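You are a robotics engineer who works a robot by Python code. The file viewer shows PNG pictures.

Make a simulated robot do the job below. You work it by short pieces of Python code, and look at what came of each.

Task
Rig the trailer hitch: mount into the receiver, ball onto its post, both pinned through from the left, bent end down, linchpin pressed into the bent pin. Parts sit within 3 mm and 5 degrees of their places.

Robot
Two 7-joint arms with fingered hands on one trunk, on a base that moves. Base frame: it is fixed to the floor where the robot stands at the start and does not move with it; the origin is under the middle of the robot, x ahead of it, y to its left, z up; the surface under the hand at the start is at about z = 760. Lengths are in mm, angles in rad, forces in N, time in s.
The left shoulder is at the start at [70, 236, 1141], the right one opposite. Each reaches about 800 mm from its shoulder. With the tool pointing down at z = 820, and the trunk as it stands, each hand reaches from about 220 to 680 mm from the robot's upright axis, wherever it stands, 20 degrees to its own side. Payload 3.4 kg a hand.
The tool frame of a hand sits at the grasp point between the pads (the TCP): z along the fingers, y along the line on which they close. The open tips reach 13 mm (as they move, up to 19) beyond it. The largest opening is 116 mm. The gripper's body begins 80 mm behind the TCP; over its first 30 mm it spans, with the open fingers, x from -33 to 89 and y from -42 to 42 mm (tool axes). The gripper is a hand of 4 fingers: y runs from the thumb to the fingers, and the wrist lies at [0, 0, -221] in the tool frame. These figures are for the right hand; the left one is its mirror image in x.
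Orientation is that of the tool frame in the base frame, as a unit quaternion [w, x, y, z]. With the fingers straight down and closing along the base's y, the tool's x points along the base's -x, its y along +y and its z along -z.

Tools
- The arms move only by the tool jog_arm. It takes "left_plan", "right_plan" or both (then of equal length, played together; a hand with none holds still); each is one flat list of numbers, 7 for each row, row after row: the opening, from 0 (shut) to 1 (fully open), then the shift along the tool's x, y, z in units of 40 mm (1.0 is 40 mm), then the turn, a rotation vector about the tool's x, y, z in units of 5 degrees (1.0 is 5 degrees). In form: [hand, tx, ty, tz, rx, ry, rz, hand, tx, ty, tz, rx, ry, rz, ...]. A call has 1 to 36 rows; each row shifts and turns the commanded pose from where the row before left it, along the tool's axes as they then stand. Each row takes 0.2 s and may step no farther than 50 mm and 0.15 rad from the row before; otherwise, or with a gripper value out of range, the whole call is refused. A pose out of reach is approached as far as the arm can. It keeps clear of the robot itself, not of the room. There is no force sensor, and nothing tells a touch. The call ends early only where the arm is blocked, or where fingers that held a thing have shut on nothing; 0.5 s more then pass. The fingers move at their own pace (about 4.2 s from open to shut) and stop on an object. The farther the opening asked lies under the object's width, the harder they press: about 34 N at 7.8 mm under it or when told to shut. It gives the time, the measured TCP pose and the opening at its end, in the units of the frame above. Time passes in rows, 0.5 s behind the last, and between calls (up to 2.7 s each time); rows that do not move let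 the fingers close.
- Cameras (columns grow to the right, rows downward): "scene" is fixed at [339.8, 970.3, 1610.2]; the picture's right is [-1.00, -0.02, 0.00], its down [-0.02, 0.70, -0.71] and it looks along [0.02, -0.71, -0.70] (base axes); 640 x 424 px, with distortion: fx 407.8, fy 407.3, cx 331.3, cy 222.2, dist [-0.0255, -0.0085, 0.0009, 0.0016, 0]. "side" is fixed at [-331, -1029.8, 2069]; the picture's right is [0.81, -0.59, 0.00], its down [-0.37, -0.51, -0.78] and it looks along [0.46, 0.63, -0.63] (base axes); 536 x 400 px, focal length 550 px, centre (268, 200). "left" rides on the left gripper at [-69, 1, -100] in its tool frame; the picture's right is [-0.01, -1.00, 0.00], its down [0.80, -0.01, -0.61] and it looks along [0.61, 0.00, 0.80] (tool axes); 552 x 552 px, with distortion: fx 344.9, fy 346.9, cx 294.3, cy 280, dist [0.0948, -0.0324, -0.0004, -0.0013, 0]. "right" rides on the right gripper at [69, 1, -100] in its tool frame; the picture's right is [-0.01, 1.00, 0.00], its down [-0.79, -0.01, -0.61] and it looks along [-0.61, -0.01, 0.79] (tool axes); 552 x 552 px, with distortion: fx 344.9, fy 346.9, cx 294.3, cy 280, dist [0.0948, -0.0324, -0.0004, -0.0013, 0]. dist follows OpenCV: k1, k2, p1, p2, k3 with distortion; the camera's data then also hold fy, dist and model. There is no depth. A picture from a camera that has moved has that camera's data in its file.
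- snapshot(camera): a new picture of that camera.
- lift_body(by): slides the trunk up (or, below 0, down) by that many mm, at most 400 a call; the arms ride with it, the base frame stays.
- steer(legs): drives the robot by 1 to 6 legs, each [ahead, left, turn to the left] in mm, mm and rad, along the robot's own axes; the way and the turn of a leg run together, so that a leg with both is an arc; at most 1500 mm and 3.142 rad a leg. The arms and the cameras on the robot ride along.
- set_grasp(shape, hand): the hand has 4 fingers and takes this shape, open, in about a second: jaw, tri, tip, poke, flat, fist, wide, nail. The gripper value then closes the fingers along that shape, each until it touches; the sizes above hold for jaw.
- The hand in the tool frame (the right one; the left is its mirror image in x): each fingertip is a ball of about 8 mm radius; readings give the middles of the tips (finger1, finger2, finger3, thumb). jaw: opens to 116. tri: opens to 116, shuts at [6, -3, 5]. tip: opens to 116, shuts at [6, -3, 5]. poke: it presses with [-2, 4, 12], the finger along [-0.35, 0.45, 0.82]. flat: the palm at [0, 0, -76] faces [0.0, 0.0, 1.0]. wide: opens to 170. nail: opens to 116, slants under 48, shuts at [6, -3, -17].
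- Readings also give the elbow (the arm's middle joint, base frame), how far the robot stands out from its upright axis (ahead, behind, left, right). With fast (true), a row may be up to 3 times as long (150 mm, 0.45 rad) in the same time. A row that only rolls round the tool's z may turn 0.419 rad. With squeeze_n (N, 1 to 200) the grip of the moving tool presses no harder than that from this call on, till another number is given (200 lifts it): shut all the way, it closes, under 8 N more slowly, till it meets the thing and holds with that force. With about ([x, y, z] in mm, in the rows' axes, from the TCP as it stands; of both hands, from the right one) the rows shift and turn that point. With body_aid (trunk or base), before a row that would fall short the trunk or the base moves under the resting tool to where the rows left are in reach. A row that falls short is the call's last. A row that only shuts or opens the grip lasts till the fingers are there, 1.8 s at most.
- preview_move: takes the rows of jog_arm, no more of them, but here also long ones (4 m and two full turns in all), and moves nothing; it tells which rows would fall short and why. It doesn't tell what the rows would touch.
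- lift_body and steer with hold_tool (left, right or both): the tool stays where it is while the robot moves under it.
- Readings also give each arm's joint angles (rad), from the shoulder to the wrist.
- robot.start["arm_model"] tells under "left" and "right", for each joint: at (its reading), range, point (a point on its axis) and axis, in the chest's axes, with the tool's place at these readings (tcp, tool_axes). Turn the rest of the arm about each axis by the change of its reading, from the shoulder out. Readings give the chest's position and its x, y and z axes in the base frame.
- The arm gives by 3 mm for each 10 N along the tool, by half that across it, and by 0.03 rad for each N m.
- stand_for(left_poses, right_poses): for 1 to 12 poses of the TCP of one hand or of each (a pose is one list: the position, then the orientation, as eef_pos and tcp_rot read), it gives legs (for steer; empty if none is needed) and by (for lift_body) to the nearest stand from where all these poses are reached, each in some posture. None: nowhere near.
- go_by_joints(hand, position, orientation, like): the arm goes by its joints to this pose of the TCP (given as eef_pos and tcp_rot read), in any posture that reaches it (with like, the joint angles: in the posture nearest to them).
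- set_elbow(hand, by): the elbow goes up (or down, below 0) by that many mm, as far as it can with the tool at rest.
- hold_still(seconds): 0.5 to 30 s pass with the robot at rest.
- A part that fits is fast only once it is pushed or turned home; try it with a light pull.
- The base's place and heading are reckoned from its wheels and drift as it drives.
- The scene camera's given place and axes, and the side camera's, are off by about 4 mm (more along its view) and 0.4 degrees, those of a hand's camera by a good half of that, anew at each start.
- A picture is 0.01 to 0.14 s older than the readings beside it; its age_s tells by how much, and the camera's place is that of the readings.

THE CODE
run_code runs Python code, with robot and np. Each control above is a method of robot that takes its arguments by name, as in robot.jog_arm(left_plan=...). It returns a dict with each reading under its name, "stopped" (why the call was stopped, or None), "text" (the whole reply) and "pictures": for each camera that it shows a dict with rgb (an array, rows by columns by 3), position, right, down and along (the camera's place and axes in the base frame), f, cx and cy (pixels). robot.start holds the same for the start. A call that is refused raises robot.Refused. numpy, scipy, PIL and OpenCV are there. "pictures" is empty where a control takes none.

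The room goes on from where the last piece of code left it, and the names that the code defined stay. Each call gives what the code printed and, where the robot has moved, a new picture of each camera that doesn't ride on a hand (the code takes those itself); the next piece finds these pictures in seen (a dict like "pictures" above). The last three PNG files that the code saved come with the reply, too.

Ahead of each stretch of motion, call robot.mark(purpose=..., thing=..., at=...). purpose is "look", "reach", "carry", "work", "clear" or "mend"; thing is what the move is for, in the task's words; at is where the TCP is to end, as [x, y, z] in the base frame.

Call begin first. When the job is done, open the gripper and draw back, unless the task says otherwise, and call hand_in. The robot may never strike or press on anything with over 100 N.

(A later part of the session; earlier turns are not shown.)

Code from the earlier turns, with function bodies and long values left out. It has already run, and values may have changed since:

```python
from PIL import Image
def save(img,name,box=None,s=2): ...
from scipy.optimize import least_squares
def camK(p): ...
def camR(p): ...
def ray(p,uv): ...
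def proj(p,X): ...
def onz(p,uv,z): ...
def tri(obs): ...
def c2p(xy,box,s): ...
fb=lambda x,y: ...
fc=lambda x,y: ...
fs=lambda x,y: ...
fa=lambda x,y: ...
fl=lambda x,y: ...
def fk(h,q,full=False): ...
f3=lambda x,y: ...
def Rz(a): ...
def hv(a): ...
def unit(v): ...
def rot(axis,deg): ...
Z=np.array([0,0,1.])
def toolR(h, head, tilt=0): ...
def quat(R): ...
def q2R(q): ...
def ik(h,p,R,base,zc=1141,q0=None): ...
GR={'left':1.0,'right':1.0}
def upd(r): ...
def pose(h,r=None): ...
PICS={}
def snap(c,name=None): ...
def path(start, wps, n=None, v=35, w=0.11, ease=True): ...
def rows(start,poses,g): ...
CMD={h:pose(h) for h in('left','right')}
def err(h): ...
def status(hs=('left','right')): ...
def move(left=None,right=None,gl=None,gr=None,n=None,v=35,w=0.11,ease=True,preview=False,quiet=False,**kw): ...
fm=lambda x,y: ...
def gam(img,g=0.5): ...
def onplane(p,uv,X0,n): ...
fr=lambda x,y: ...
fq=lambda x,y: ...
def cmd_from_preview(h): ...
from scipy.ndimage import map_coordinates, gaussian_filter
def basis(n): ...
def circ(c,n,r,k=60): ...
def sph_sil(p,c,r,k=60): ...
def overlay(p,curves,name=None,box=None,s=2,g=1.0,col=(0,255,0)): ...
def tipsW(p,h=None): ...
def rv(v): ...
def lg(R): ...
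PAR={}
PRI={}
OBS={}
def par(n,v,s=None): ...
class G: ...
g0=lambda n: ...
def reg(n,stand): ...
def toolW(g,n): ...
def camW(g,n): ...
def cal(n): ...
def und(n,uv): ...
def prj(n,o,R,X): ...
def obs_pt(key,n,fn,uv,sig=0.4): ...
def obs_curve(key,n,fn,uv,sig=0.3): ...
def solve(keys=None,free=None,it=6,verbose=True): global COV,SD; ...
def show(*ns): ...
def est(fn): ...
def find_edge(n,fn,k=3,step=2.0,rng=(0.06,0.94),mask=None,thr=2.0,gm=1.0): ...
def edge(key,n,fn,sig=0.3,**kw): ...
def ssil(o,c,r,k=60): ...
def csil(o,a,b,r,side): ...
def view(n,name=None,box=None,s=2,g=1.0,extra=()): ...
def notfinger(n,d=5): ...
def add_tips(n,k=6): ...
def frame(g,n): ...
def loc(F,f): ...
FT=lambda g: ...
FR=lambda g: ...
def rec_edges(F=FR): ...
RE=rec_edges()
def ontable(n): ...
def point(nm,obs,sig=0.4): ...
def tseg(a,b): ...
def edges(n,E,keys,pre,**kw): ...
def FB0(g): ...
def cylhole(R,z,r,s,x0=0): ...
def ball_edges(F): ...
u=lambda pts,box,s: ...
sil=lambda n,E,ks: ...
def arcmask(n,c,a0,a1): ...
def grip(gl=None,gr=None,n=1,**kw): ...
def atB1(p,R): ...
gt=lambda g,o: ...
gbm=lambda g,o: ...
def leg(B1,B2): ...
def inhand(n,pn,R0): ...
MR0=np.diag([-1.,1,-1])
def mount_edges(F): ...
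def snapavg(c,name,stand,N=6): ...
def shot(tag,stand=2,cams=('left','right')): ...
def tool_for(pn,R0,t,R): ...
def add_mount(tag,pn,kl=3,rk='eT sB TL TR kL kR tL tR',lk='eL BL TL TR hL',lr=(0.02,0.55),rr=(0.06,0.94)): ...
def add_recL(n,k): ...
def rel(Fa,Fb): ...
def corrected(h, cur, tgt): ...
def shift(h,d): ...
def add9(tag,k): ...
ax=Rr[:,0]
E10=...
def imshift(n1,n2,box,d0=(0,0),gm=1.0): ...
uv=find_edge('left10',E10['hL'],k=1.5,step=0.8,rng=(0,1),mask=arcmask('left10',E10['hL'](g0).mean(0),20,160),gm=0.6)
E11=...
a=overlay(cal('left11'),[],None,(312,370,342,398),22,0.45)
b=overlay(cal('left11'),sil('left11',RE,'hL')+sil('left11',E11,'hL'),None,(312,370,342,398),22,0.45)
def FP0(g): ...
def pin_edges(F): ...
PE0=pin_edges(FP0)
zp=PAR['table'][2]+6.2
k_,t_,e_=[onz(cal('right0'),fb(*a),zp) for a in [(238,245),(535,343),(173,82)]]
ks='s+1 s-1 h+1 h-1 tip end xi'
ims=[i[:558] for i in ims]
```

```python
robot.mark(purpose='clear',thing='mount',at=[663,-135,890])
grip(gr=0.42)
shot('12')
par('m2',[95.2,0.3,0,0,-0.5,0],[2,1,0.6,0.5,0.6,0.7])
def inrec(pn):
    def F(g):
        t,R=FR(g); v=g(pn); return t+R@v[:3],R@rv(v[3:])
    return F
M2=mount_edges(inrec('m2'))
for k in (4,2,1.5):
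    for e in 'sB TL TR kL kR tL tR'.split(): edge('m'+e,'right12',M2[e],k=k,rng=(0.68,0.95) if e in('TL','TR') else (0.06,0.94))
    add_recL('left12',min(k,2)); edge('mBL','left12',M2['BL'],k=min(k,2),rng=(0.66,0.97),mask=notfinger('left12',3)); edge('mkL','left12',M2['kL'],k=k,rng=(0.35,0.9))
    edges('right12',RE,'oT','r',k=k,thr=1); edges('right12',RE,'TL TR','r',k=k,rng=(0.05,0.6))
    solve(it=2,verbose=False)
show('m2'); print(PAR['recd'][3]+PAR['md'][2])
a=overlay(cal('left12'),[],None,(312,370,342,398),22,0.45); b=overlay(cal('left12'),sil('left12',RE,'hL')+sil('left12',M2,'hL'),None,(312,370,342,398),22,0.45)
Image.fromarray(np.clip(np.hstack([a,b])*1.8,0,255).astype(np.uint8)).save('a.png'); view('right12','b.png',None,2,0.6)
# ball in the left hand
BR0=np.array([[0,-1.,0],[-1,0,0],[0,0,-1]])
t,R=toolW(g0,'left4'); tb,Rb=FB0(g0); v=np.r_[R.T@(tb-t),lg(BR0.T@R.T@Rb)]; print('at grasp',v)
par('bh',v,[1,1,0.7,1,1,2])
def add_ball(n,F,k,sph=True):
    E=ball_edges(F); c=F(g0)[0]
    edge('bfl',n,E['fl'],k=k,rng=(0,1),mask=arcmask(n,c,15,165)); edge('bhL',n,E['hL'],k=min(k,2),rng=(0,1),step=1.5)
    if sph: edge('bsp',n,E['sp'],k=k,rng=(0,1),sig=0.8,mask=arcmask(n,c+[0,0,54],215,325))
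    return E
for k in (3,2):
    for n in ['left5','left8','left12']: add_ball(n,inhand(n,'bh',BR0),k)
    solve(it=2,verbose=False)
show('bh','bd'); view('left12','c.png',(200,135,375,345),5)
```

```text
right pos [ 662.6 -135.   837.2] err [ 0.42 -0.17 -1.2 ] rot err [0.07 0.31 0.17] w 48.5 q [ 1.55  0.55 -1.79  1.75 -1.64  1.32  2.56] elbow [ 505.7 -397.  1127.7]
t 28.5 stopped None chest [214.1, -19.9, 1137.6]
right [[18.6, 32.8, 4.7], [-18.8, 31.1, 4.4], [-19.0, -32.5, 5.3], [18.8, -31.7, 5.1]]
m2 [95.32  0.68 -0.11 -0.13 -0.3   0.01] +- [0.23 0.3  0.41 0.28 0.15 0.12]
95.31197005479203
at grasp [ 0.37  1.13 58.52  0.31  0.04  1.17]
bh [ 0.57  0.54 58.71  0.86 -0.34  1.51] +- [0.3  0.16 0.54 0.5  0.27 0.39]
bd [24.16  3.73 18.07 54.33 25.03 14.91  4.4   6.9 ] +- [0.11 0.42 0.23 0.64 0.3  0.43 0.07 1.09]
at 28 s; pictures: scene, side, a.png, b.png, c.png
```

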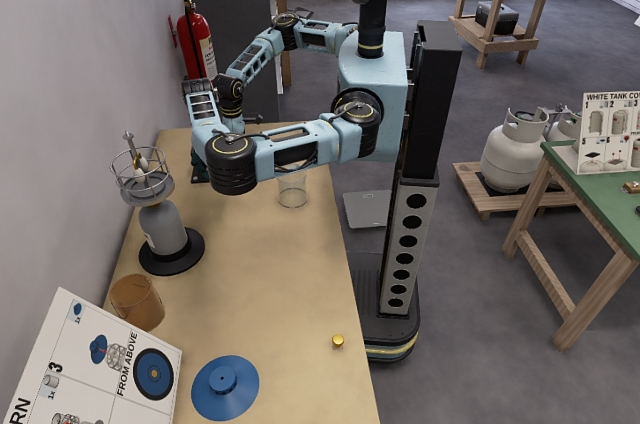

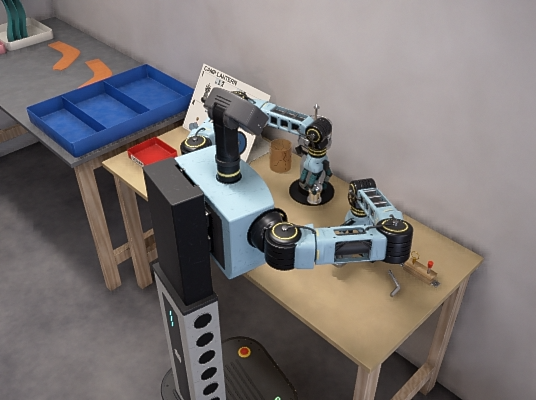

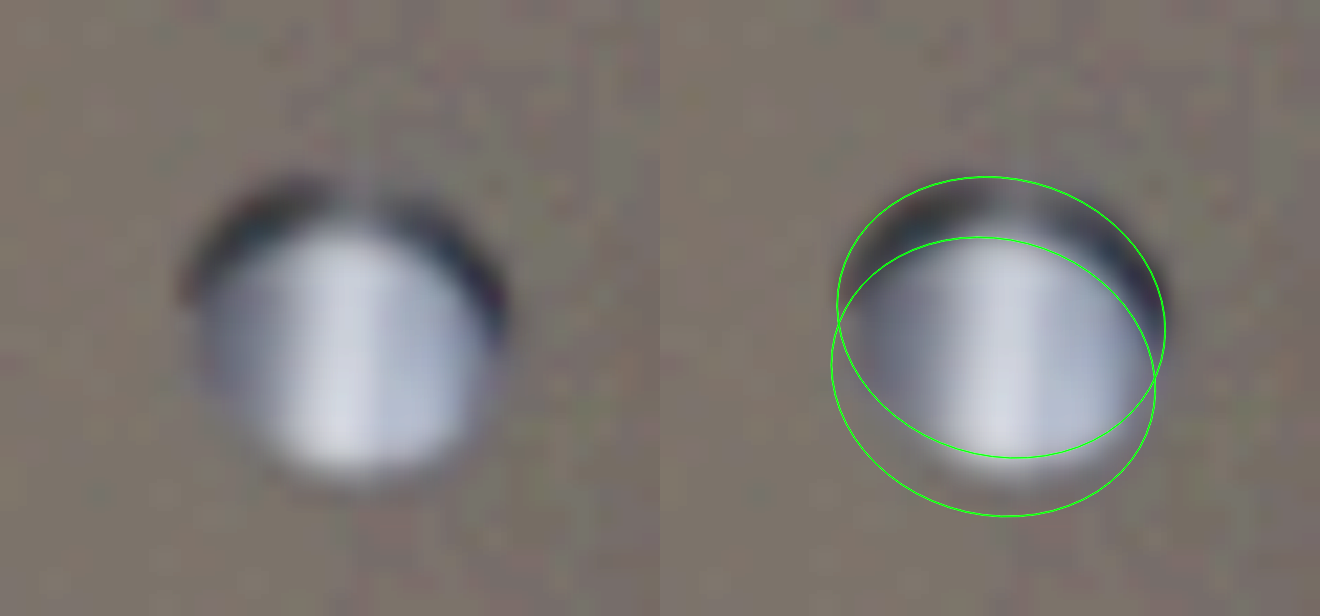

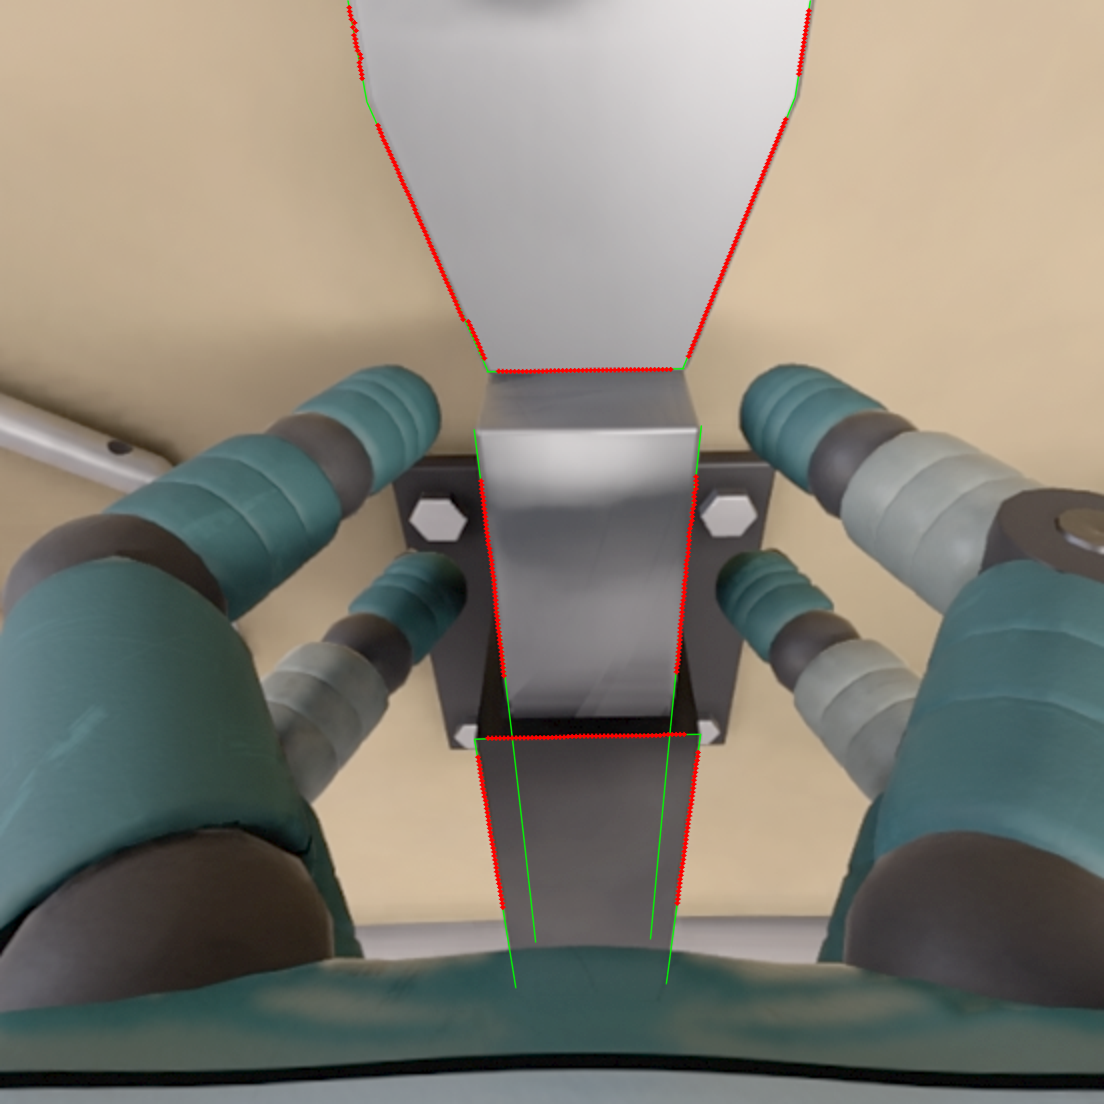

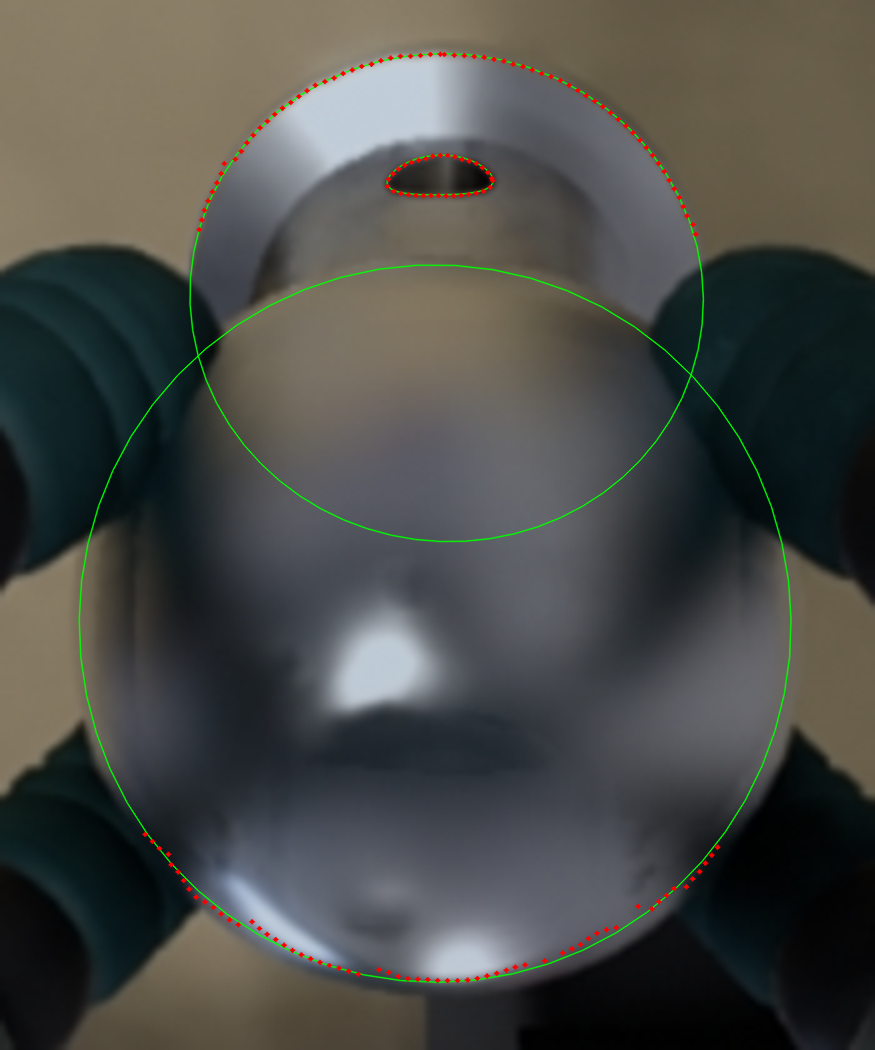

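```python
for n in ['left5','left8','left12']: OBS.pop((n,'bsp'))
obs_curve('bsp','left12',ball_edges(inhand('left12','bh',BR0))['sp'],u([(86,735),(130,835),(190,905),(440,995),(560,978),(670,918),(745,835),(793,730)],(200,135),5),0.5)
solve(it=2,verbose=False); show('bh','bd')
tm,Rm2=inrec('m2')(g0); seat=tm+Rm2@[-PAR['md'][5],0,PAR['md'][4]]; hpost=PAR['md'][7]-PAR['md'][4]; print(seat,hpost)
TB=tool_for('bh',BR0,seat+Rm2[:,2]*(hpost+6),Rm2); print(TB[0])
def pin_grasp():
    t,R=FP0(g0); be=np.radians(PAR['pd'][3]); s=19/np.cos(be/2)
    c=t+R@((np.array([s,0,0])+s*np.array([-np.cos(be),np.sin(be),0]))/2); return c,toolR('right',PAR['p0'][2]-PAR['pd'][3]/2)
PAR['pd'][3]=56.5; PAR['pd'][4]=63.5
gp,Rg=pin_grasp(); print(gp)
def move2(L,Rr_,gl,gr,preview=False,**kw):
    # L,Rr_: explicit lists of poses, padded to one length
    n=max(len(L),len(Rr_)); L=L+[L[-1]]*(n-len(L)); Rr_=Rr_+[Rr_[-1]]*(n-len(Rr_))
    pad=lambda g:(list(g)+[g[-1]]*n)[:n] if hasattr(g,'__len__') else [g]*n
    a=dict(left_plan=rows(CMD['left'],L,pad(gl)),right_plan=rows(CMD['right'],Rr_,pad(gr)))
    if preview: print(n,robot.preview_move(**a)['text']); return
    r=upd(robot.jog_arm(**a,**kw)); CMD['left']=L[-1]; CMD['right']=Rr_[-1]; GR['left']=pad(gl)[-1]; GR['right']=pad(gr)[-1]; status()
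    if r['stopped']: print(r['text'])
PR=path(CMD['right'],[shift('right',[-1,0,42]),(np.array([668,-185,892.]),toolR('right',16)),(np.r_[gp[:2],835],Rg)],v=28)
PL=[CMD['left']]*3+path(CMD['left'],[(np.array([603,-70,939.]),CMD['left'][1]),TB],v=28)
move2(PL,PR,0,[0.42]*4+[0.3],preview=True)
robot.mark(purpose='carry',thing='ball onto its post',at=[float(x) for x in TB[0]-[0,0,42]])
move2(PL,PR,0,[0.42]*4+[0.3])
shot('13',2,('left','right','scene','side'))
overlay(cal('left13'),sil('left13',M2,'sB sT TL TR BL kL kR tL tR')+sil('left13',RE,'oT oL TL TR BL hL'),'a.png',g=0.7)
overlay(cal('right13'),sil('right13',PE0,ks),'b.png',g=0.8)
```

```text
bh [ 0.19  0.54 57.66  0.85 -0.12  1.63] +- [0.29 0.16 0.52 0.49 0.21 0.38]
bd [24.08  3.85 18.03 54.77 25.27 14.94  4.37  7.02] +- [0.11 0.42 0.23 0.62 0.27 0.43 0.07 1.09]
[ 578.38 -148.44  829.82] 35.83356784480162
[ 578.35 -147.17  929.3 ]
[ 681.18 -308.97  764.88]
14 every row is in reach
left fingertips at the last pose, as now bent (base frame): [[555.0, -131.0, 925.0], [558.0, -168.0, 925.0], [603.0, -163.0, 925.0], [597.0, -126.0, 926.0]]
right fingertips at the last pose, as now bent (base frame): [[646.0, -297.0, 830.0], [675.0, -273.0, 830.0], [717.0, -321.0, 830.0], [688.0, -346.0, 830.0]]
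left pos [ 579.3 -147.1  928.9] err [ 0.95  0.07 -0.4 ] rot err [ 0.15  0.1  -0.01] w 30.7 q [ 1.64 -0.01 -1.59  1.56 -1.51  1.53  1.75] elbow [ 565.5  160.8 1157.9]
right pos [ 682.2 -309.6  834.2] err [ 1.02 -0.63 -0.8 ] rot err [-0.23  0.28 -0.04] w 34.4 q [ 1.57  0.93 -1.82  1.69 -1.61  1.33  1.57] elbow [ 436.7 -471.1 1132.5]
t 32.9 stopped None chest [213.8, -21.9, 1139.7]
at 33 s; pictures: scene, side, a.png, b.png
```

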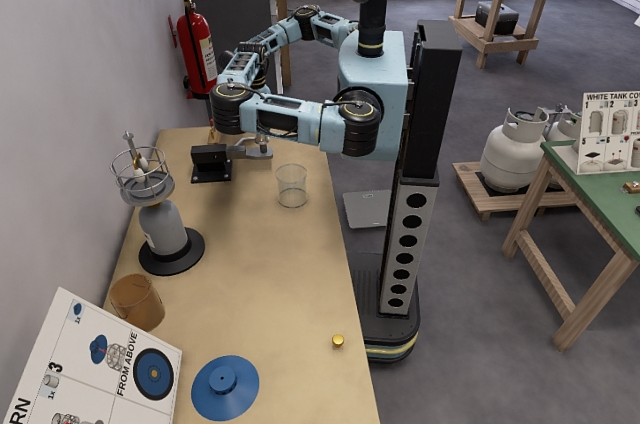

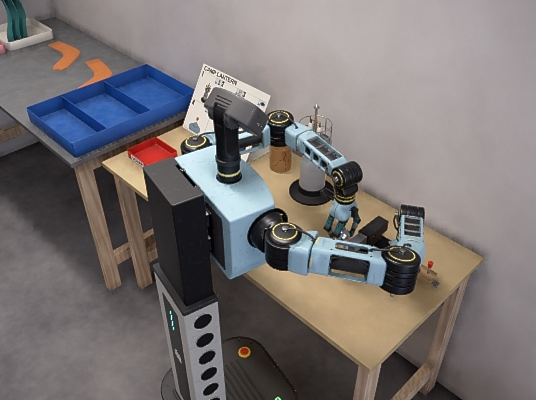

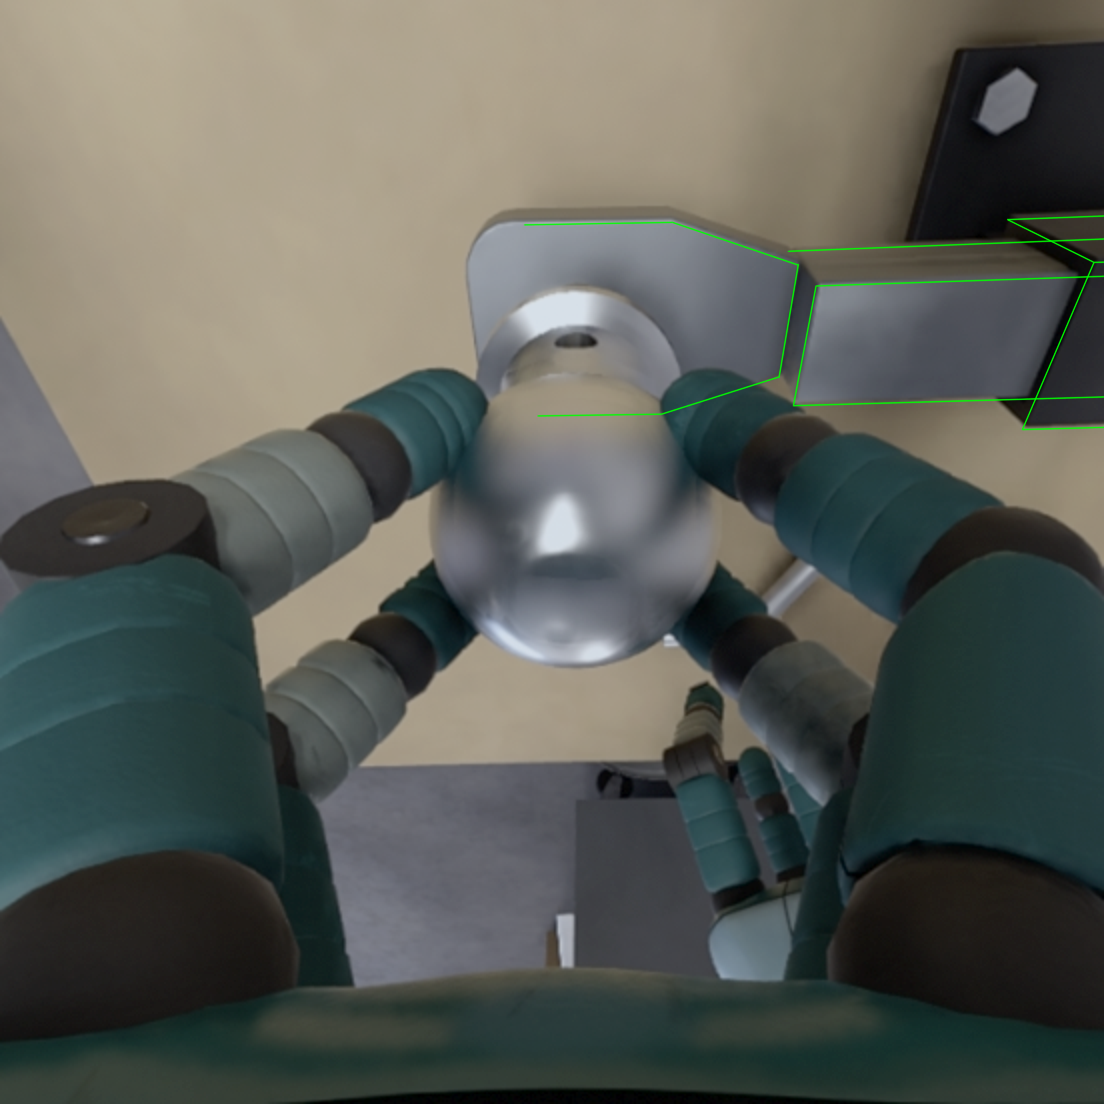

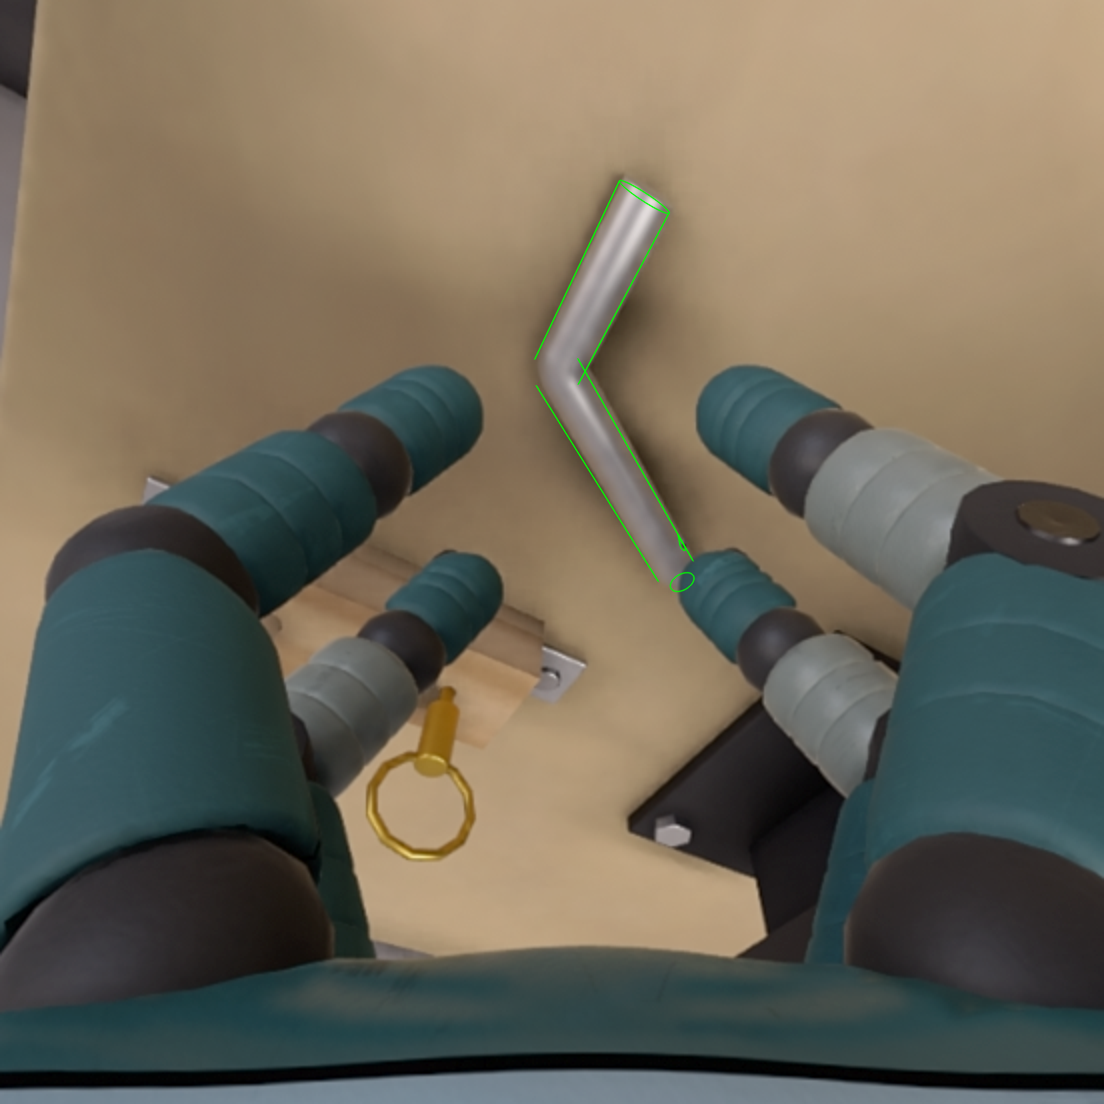

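```python
par('me',[242],10)
_me2=mount_edges
def mount_edges(F):
    E=_me2(F); E['tE']=loc(F,lambda g:[[-g('me')[0],-14,g('md')[4]],[-g('me')[0],14,g('md')[4]]])
    E['tLb']=loc(F,lambda g:[[-g('mt')[0],g('mt')[1],-g('md')[0]],[-228,g('mt')[1],-g('md')[0]]]); return E
M0=mount_edges(ontable('m0')); M2=mount_edges(inrec('m2'))
tm,Rm2=inrec('m2')(g0); PAR['me'][0]=-(Rm2.T@(onz(cal('left13'),fl(470,300),seat[2])-tm))[0]
point('bNL',[('left13',fl(1008,103))],0.6); point('bFR',[('right13',fl(674,835))],0.6)
def add_tongue(n,M,k,keys='sB sT kL tL'):
    edges(n,M,keys,'m',k=k); edges(n,M,'TL TR','m',k=k,rng=(0.66,0.96)); edge('mtE',n,M['tE'],k=k,rng=(0.3,0.95)); edge('mkR',n,M['kR'],k=k,rng=(0.03,0.22))
for k in (3,2,1.5):
    add_tongue('left13',M2,k); add_ball('left13',inhand('left13','bh',BR0),1.5,False)
    edges('left13',RE,'oT','r',k=k,thr=1)
    edges('left0',M0,'tE','m',k=k); edge('mtE','right1',M0['tE'],k=k,rng=(0,0.5)); edge('mpT','right1',M0['pT'],k=min(k,2),rng=(0,1)); edges('right1',M0,'kR tR','m',k=k)
    edges('right13',PE0,'s+1 s-1 h+1 h-1','p',k=k,rng=(0.15,0.8),sig=0.5)
    solve(it=2,verbose=False)
def seatF(pn):
    def F(g):
        t,R=inrec(pn)(g); return t+R@[-g('md')[5],0,g('md')[4]],R
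    return F
show('m2','bh','md','me','p0','pd','he_left','he_right'); print(est(rel(seatF('m2'),inhand('left13','bh',BR0))))
view('left13','a.png',(220,90,552,230),4.5,0.7); view('right13','b.png',(240,75,380,315),5,0.8)
overlay(cal('scene13'),sil('scene13',M2,'p+1 p-1')+sil('scene13',ball_edges(inhand('left13','bh',BR0)),'fl0'),'c.png',(235,120,295,170),16)
```

```text
m2 [95.13  0.5  -0.77 -0.44 -0.   -0.05] +- [0.2  0.24 0.37 0.21 0.13 0.1 ]
bh [ 0.42  0.6  57.65  0.86 -0.09  1.59] +- [0.28 0.15 0.51 0.46 0.2  0.34]
md [ 15.64 155.21  60.29   6.73  -3.31 215.16  11.    32.84   9.11  29.    14.     4.  ] +- [0.02 0.16 0.15 0.08 0.12 0.23 3.   0.45 0.09 5.   5.   2.  ]
me [244.73] +- [0.23]
p0 [ 686.33 -316.84   67.87] +- [0.52 0.47 0.47]
pd [ 6.31 82.   45.   56.18 68.    2.5   5.    4.  ] +- [0.07 8.   8.   0.8  8.   1.   2.   1.5 ]
he_left [ 1.6  -1.03  1.67  0.18 -0.19 -0.21] +- [0.28 0.2  0.37 0.05 0.05 0.05]
he_right [-0.29 -0.26  0.91 -0.04 -0.24 -0.09] +- [0.26 0.21 0.37 0.06 0.04 0.05]
(array([ 0.97, -0.98, 41.37,  0.46, -0.15, -0.03]), array([0.21, 0.31, 0.56, 0.51, 0.24, 0.35]))
at 33 s; pictures: a.png, b.png, c.png
```

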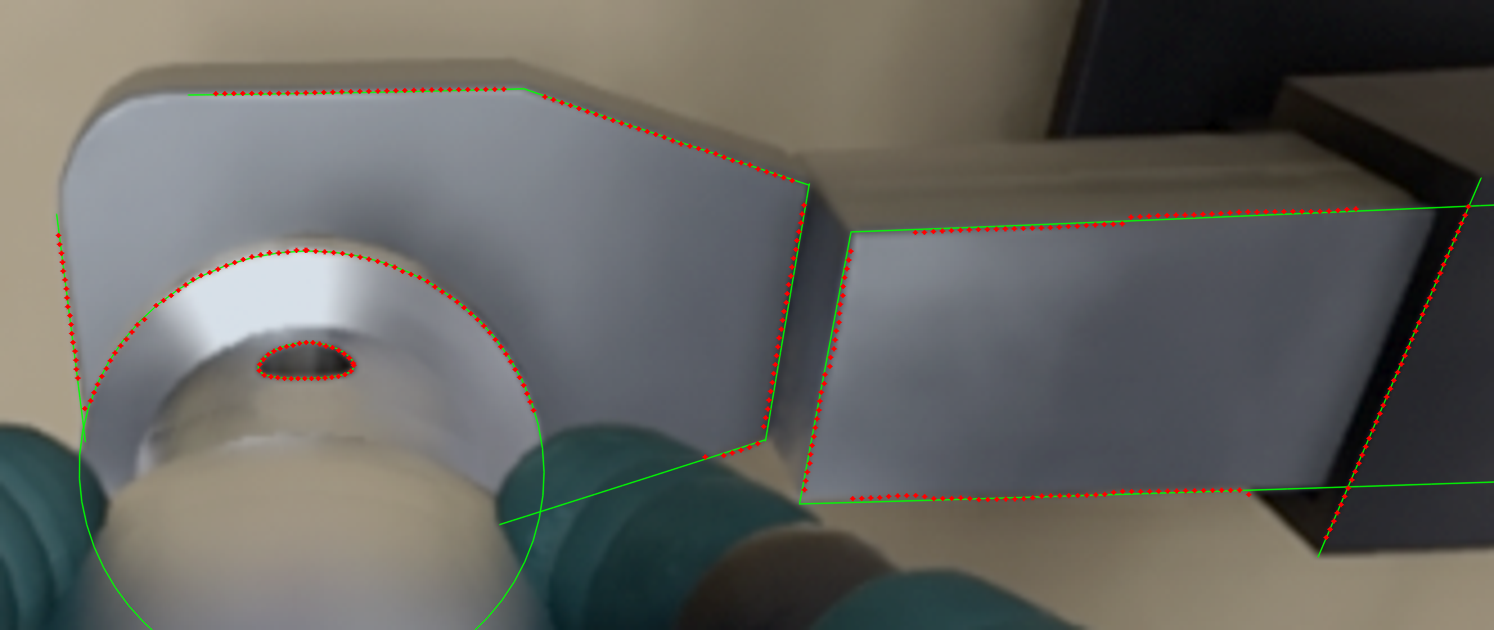

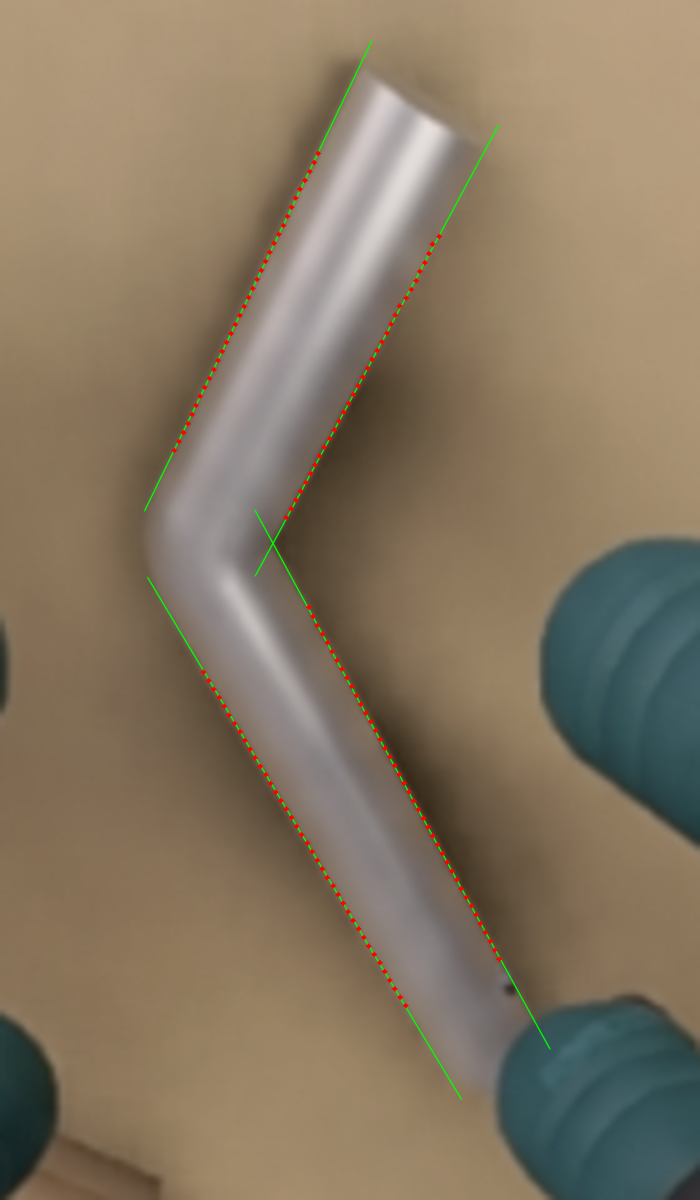

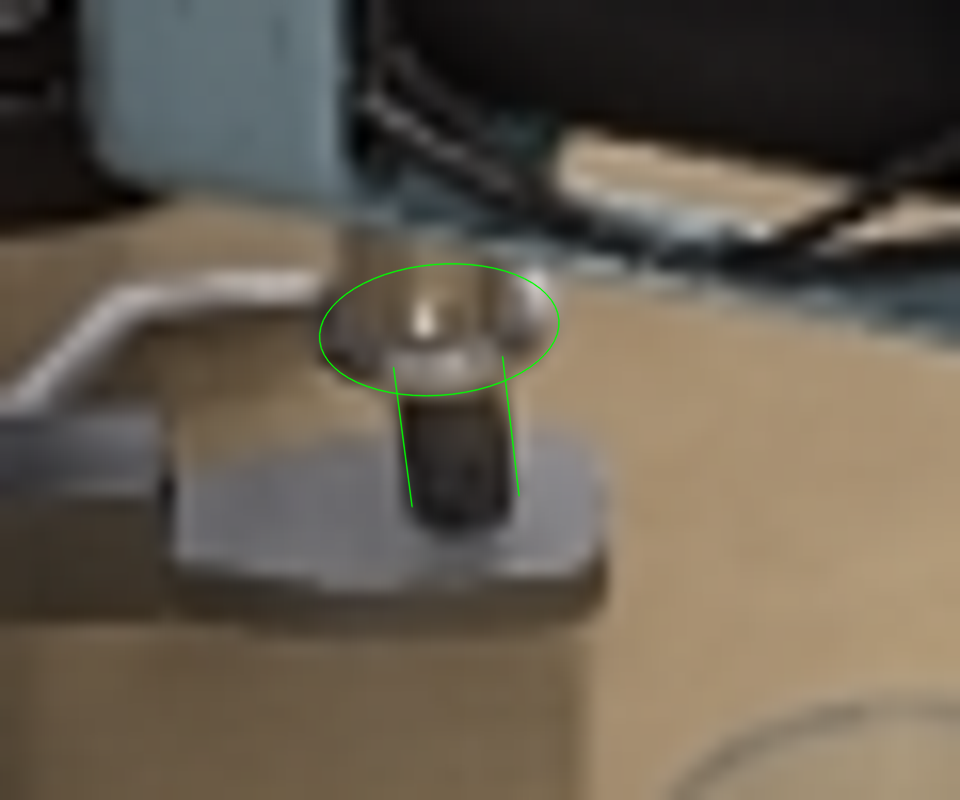

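```python
PRI['pd']=(np.array([6.3,78,42,56,63.5,2.5,4,4]),np.array([0.3,3,3,3,3,1,2,1.5]))
ts,Rs=seatF('m2')(g0); Rs=FR(g0)[1]@rv([0,-0.3,0]); cur=inhand('left13','bh',BR0)(g0)
W=[corrected('left',cur,(ts+d*Rs[:,2],Rs)) for d in (38.5,29)]
move(left=W,n=5)
shot('14',2,('left',))
par('m3',PAR['m2'],[0.5,0.5,0.4,0.3,0.3,0.5]); par('bh14',PAR['bh'],[0.4,0.4,0.2,0.5,0.5,1]); M3=mount_edges(inrec('m3'))
def keysof(*ns): return [k for k in OBS if k[0] in ns]
for k in (3,2,1.5):
    add_tongue('left14',M3,k); add_ball('left14',inhand('left14','bh14',BR0),min(k,2),False); edges('left14',RE,'oT','r',k=k,thr=1)
    solve(keysof('left14'),['m3','bh14','v_left14'],verbose=False)
show('m3','bh14'); print(rel(seatF('m3'),inhand('left14','bh14',BR0))(g0))
view('left14','a.png',(220,90,552,230),4.5,0.7)
```

```text
left pos [ 578.3 -145.6  917.8] err [1.3  1.08 0.88] rot err [ 0.08  0.16 -0.09] w 30.7 q [ 1.62 -0.   -1.61  1.58 -1.53  1.51  1.76] elbow [ 566.4  167.2 1151.2]
t 34.5 stopped None chest [213.8, -22.0, 1139.7]
m3 [94.76  1.01 -1.13 -0.45  0.21 -0.07] +- [0.18 0.34 0.35 0.22 0.12 0.09]
bh14 [ 0.55  0.61 57.65  0.82 -0.11  1.58] +- [0.12 0.13 0.2  0.36 0.48 0.57]
[-0.48  0.27 28.81  0.37 -0.41  0.02]
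at 34 s; pictures: scene, side, a.png
```

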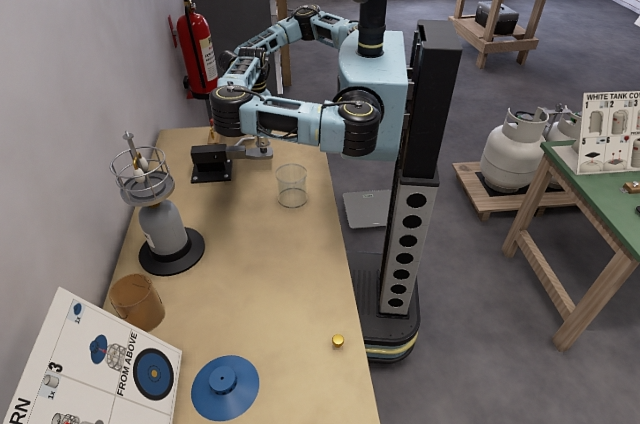

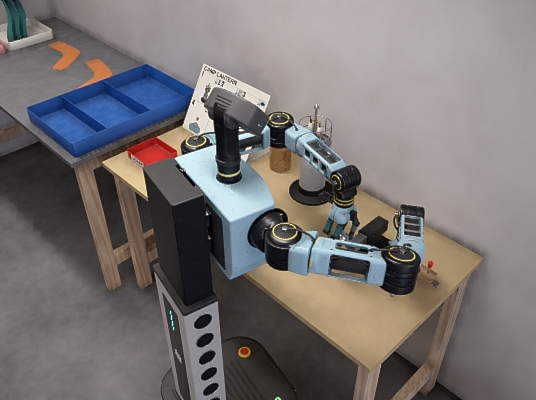

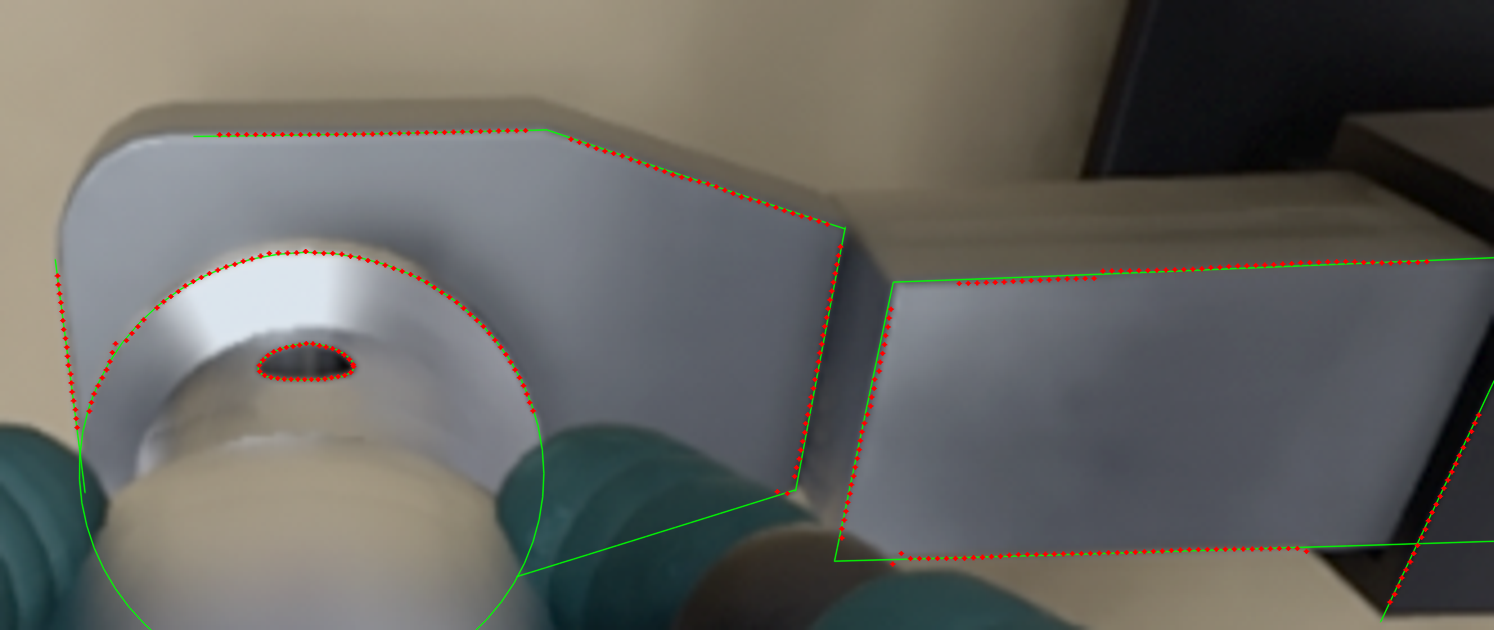

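```python
d=0.35*Rs[:,0]-0.2*Rs[:,1]
move(left=[shift('left',d-4*Rs[:,2]),shift('left',d-29.6*Rs[:,2])],n=7)
shot('15',2,('left',))
par('m4',PAR['m2'],[0.5,0.5,0.4,0.3,0.3,0.5]); par('bh15',PAR['bh'],[0.4,0.4,0.4,0.5,0.5,1]); M4=mount_edges(inrec('m4'))
for k in (3,2,1.5):
    add_tongue('left15',M4,k); OBS.pop(('left15','mkR'),None); edge('mTR','left15',M4['TR'],k=k,rng=(0.66,0.85)); add_ball('left15',inhand('left15','bh15',BR0),min(k,2),False)
    for e in ('sB','sT'): edge('m'+e,'left15',M4[e],k=k,rng=(0.4,0.94))
    solve(keysof('left15'),['m4','bh15','v_left15'],verbose=False)
show('m4','bh15'); print(rel(seatF('m4'),inhand('left15','bh15',BR0))(g0))
view('left15','a.png',(220,110,552,250),4.5,0.7)
```

```text
left pos [ 577.2 -147.5  887.6] err [-0.33 -0.7   0.28] rot err [ 0.08  0.16 -0.09] w 30.7 q [ 1.58 -0.01 -1.66  1.57 -1.57  1.46  1.76] elbow [ 564.5  163.1 1141.5]
t 36.5 stopped None chest [213.5, -22.4, 1139.8]
m4 [94.69  0.22 -0.87 -0.37  0.   -0.09] +- [0.26 0.34 0.35 0.23 0.12 0.09]
bh15 [ 0.57  0.53 57.64  0.83 -0.12  1.66] +- [0.15 0.13 0.37 0.37 0.48 0.57]
[-0.02  0.27 -0.01  0.28 -0.25  0.1 ]
at 37 s; pictures: scene, side, a.png
```

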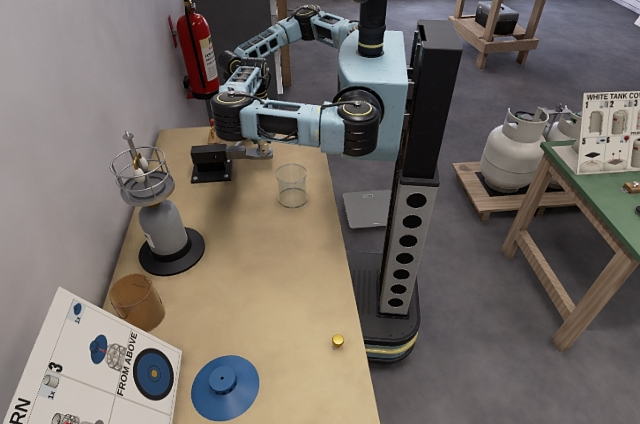

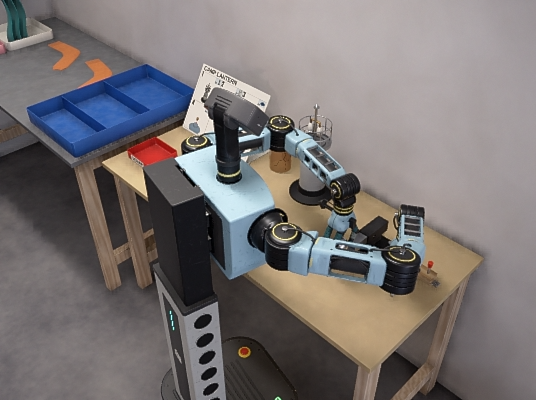

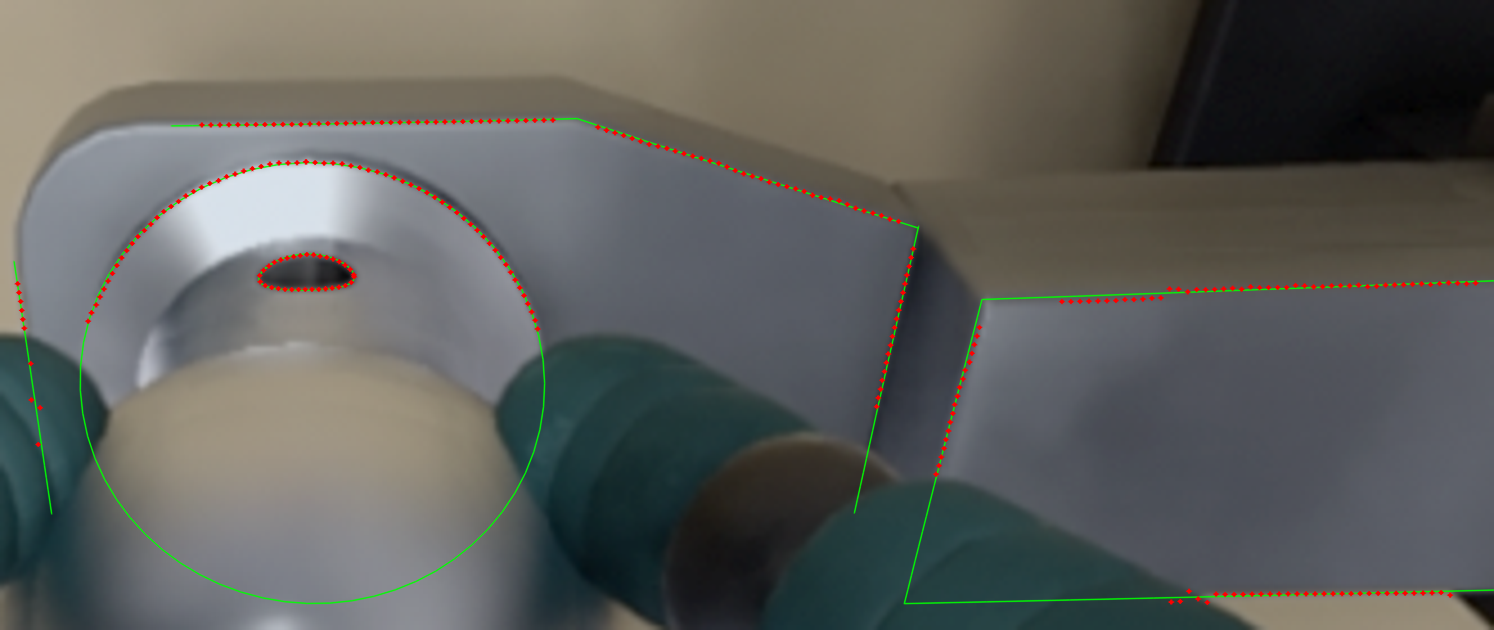

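```python
robot.mark(purpose='clear',thing='ball',at=[570,10,905])
grip(gl=0.56)
shot('16',2,('left',))
def onseat(pm,pb):
    def F(g):
        t,R=seatF(pm)(g); v=g(pb); return t+R@v[:3],R@rv(v[3:])
    return F
par('m5',PAR['m4'],[0.5,0.5,0.4,0.3,0.3,0.5]); par('b5',np.zeros(6),[0.4,0.4,0.1,0.1,0.1,5]); M5=mount_edges(inrec('m5'))
for k in (4,2,1.5):
    edges('left16',M5,'kL tL kR','m',k=k); edges('left16',M5,'tE sB sT','m',k=k,rng=(0.45,0.95)); edges('left16',M5,'TL','m',k=k,rng=(0.7,0.96)); add_ball('left16',onseat('m5','b5'),k,False)
    solve(keysof('left16'),['m5','b5','v_left16'],verbose=False)
show('m5','b5'); view('left16','a.png',(180,110,552,350),4,0.7)
ob=PE0
obs_curve('pend','right13',ob['end'],u([(375,84),(410,108),(450,132),(478,148)],(240,75),5),0.5)
for n,uv in [('right9',fl(131,466)),('right12',fl(119,447))]: obs_pt('pxi',n,loc(FP0,lambda g:[g('pd')[4],g('pd')[0]-0.2,0]),uv,0.7)
obs_pt('ptip','right0',loc(FP0,lambda g:[g('pd')[1],0,0]),fb(536,343),0.7)
solve(it=3,verbose=False)
for n in ['right9','right12']: edge('pxi',n,PE0['xi'],k=2,rng=(0,1),step=1.2)
solve(it=3,verbose=False); show('p0','pd','table')
overlay(cal('right12'),sil('right12',PE0,'xi s+1 s-1 tb tip'),'b.png',(20,200,110,260),14,0.7)
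```

```text
left pos [ 577.9 -144.4  887.7] err [0.37 2.4  0.38] rot err [ 0.15  0.25 -0.09] w 65.9 q [ 1.58 -0.01 -1.67  1.57 -1.57  1.46  1.76] elbow [ 565.1  165.4 1139.6]
t 37.9 stopped None chest [212.9, -21.7, 1139.2]
left [[-19.1, 40.8, 5.5], [19.4, 40.9, 3.4], [19.7, -41.2, 5.2], [-18.8, -41.4, 4.9]]
m5 [95.42  0.95 -1.07 -0.66  0.24 -0.16] +- [0.26 0.35 0.36 0.18 0.12 0.09]
b5 [-0.18  0.08  0.    0.01 -0.    0.75] +- [0.13 0.11 0.1  0.1  0.1  0.7 ]
p0 [ 686.39 -316.79   67.76] +- [0.51 0.42 0.4 ]
pd [ 6.31 78.57 43.02 56.   64.05  2.6   4.    4.  ] +- [0.07 1.12 0.39 0.67 0.51 0.09 2.   1.5 ]
table [ 410.36 -474.91  758.82    0.      0.      8.36] +- [1.1  0.73 0.37 0.   0.   0.11]
at 38 s; pictures: scene, side, a.png, b.png
```

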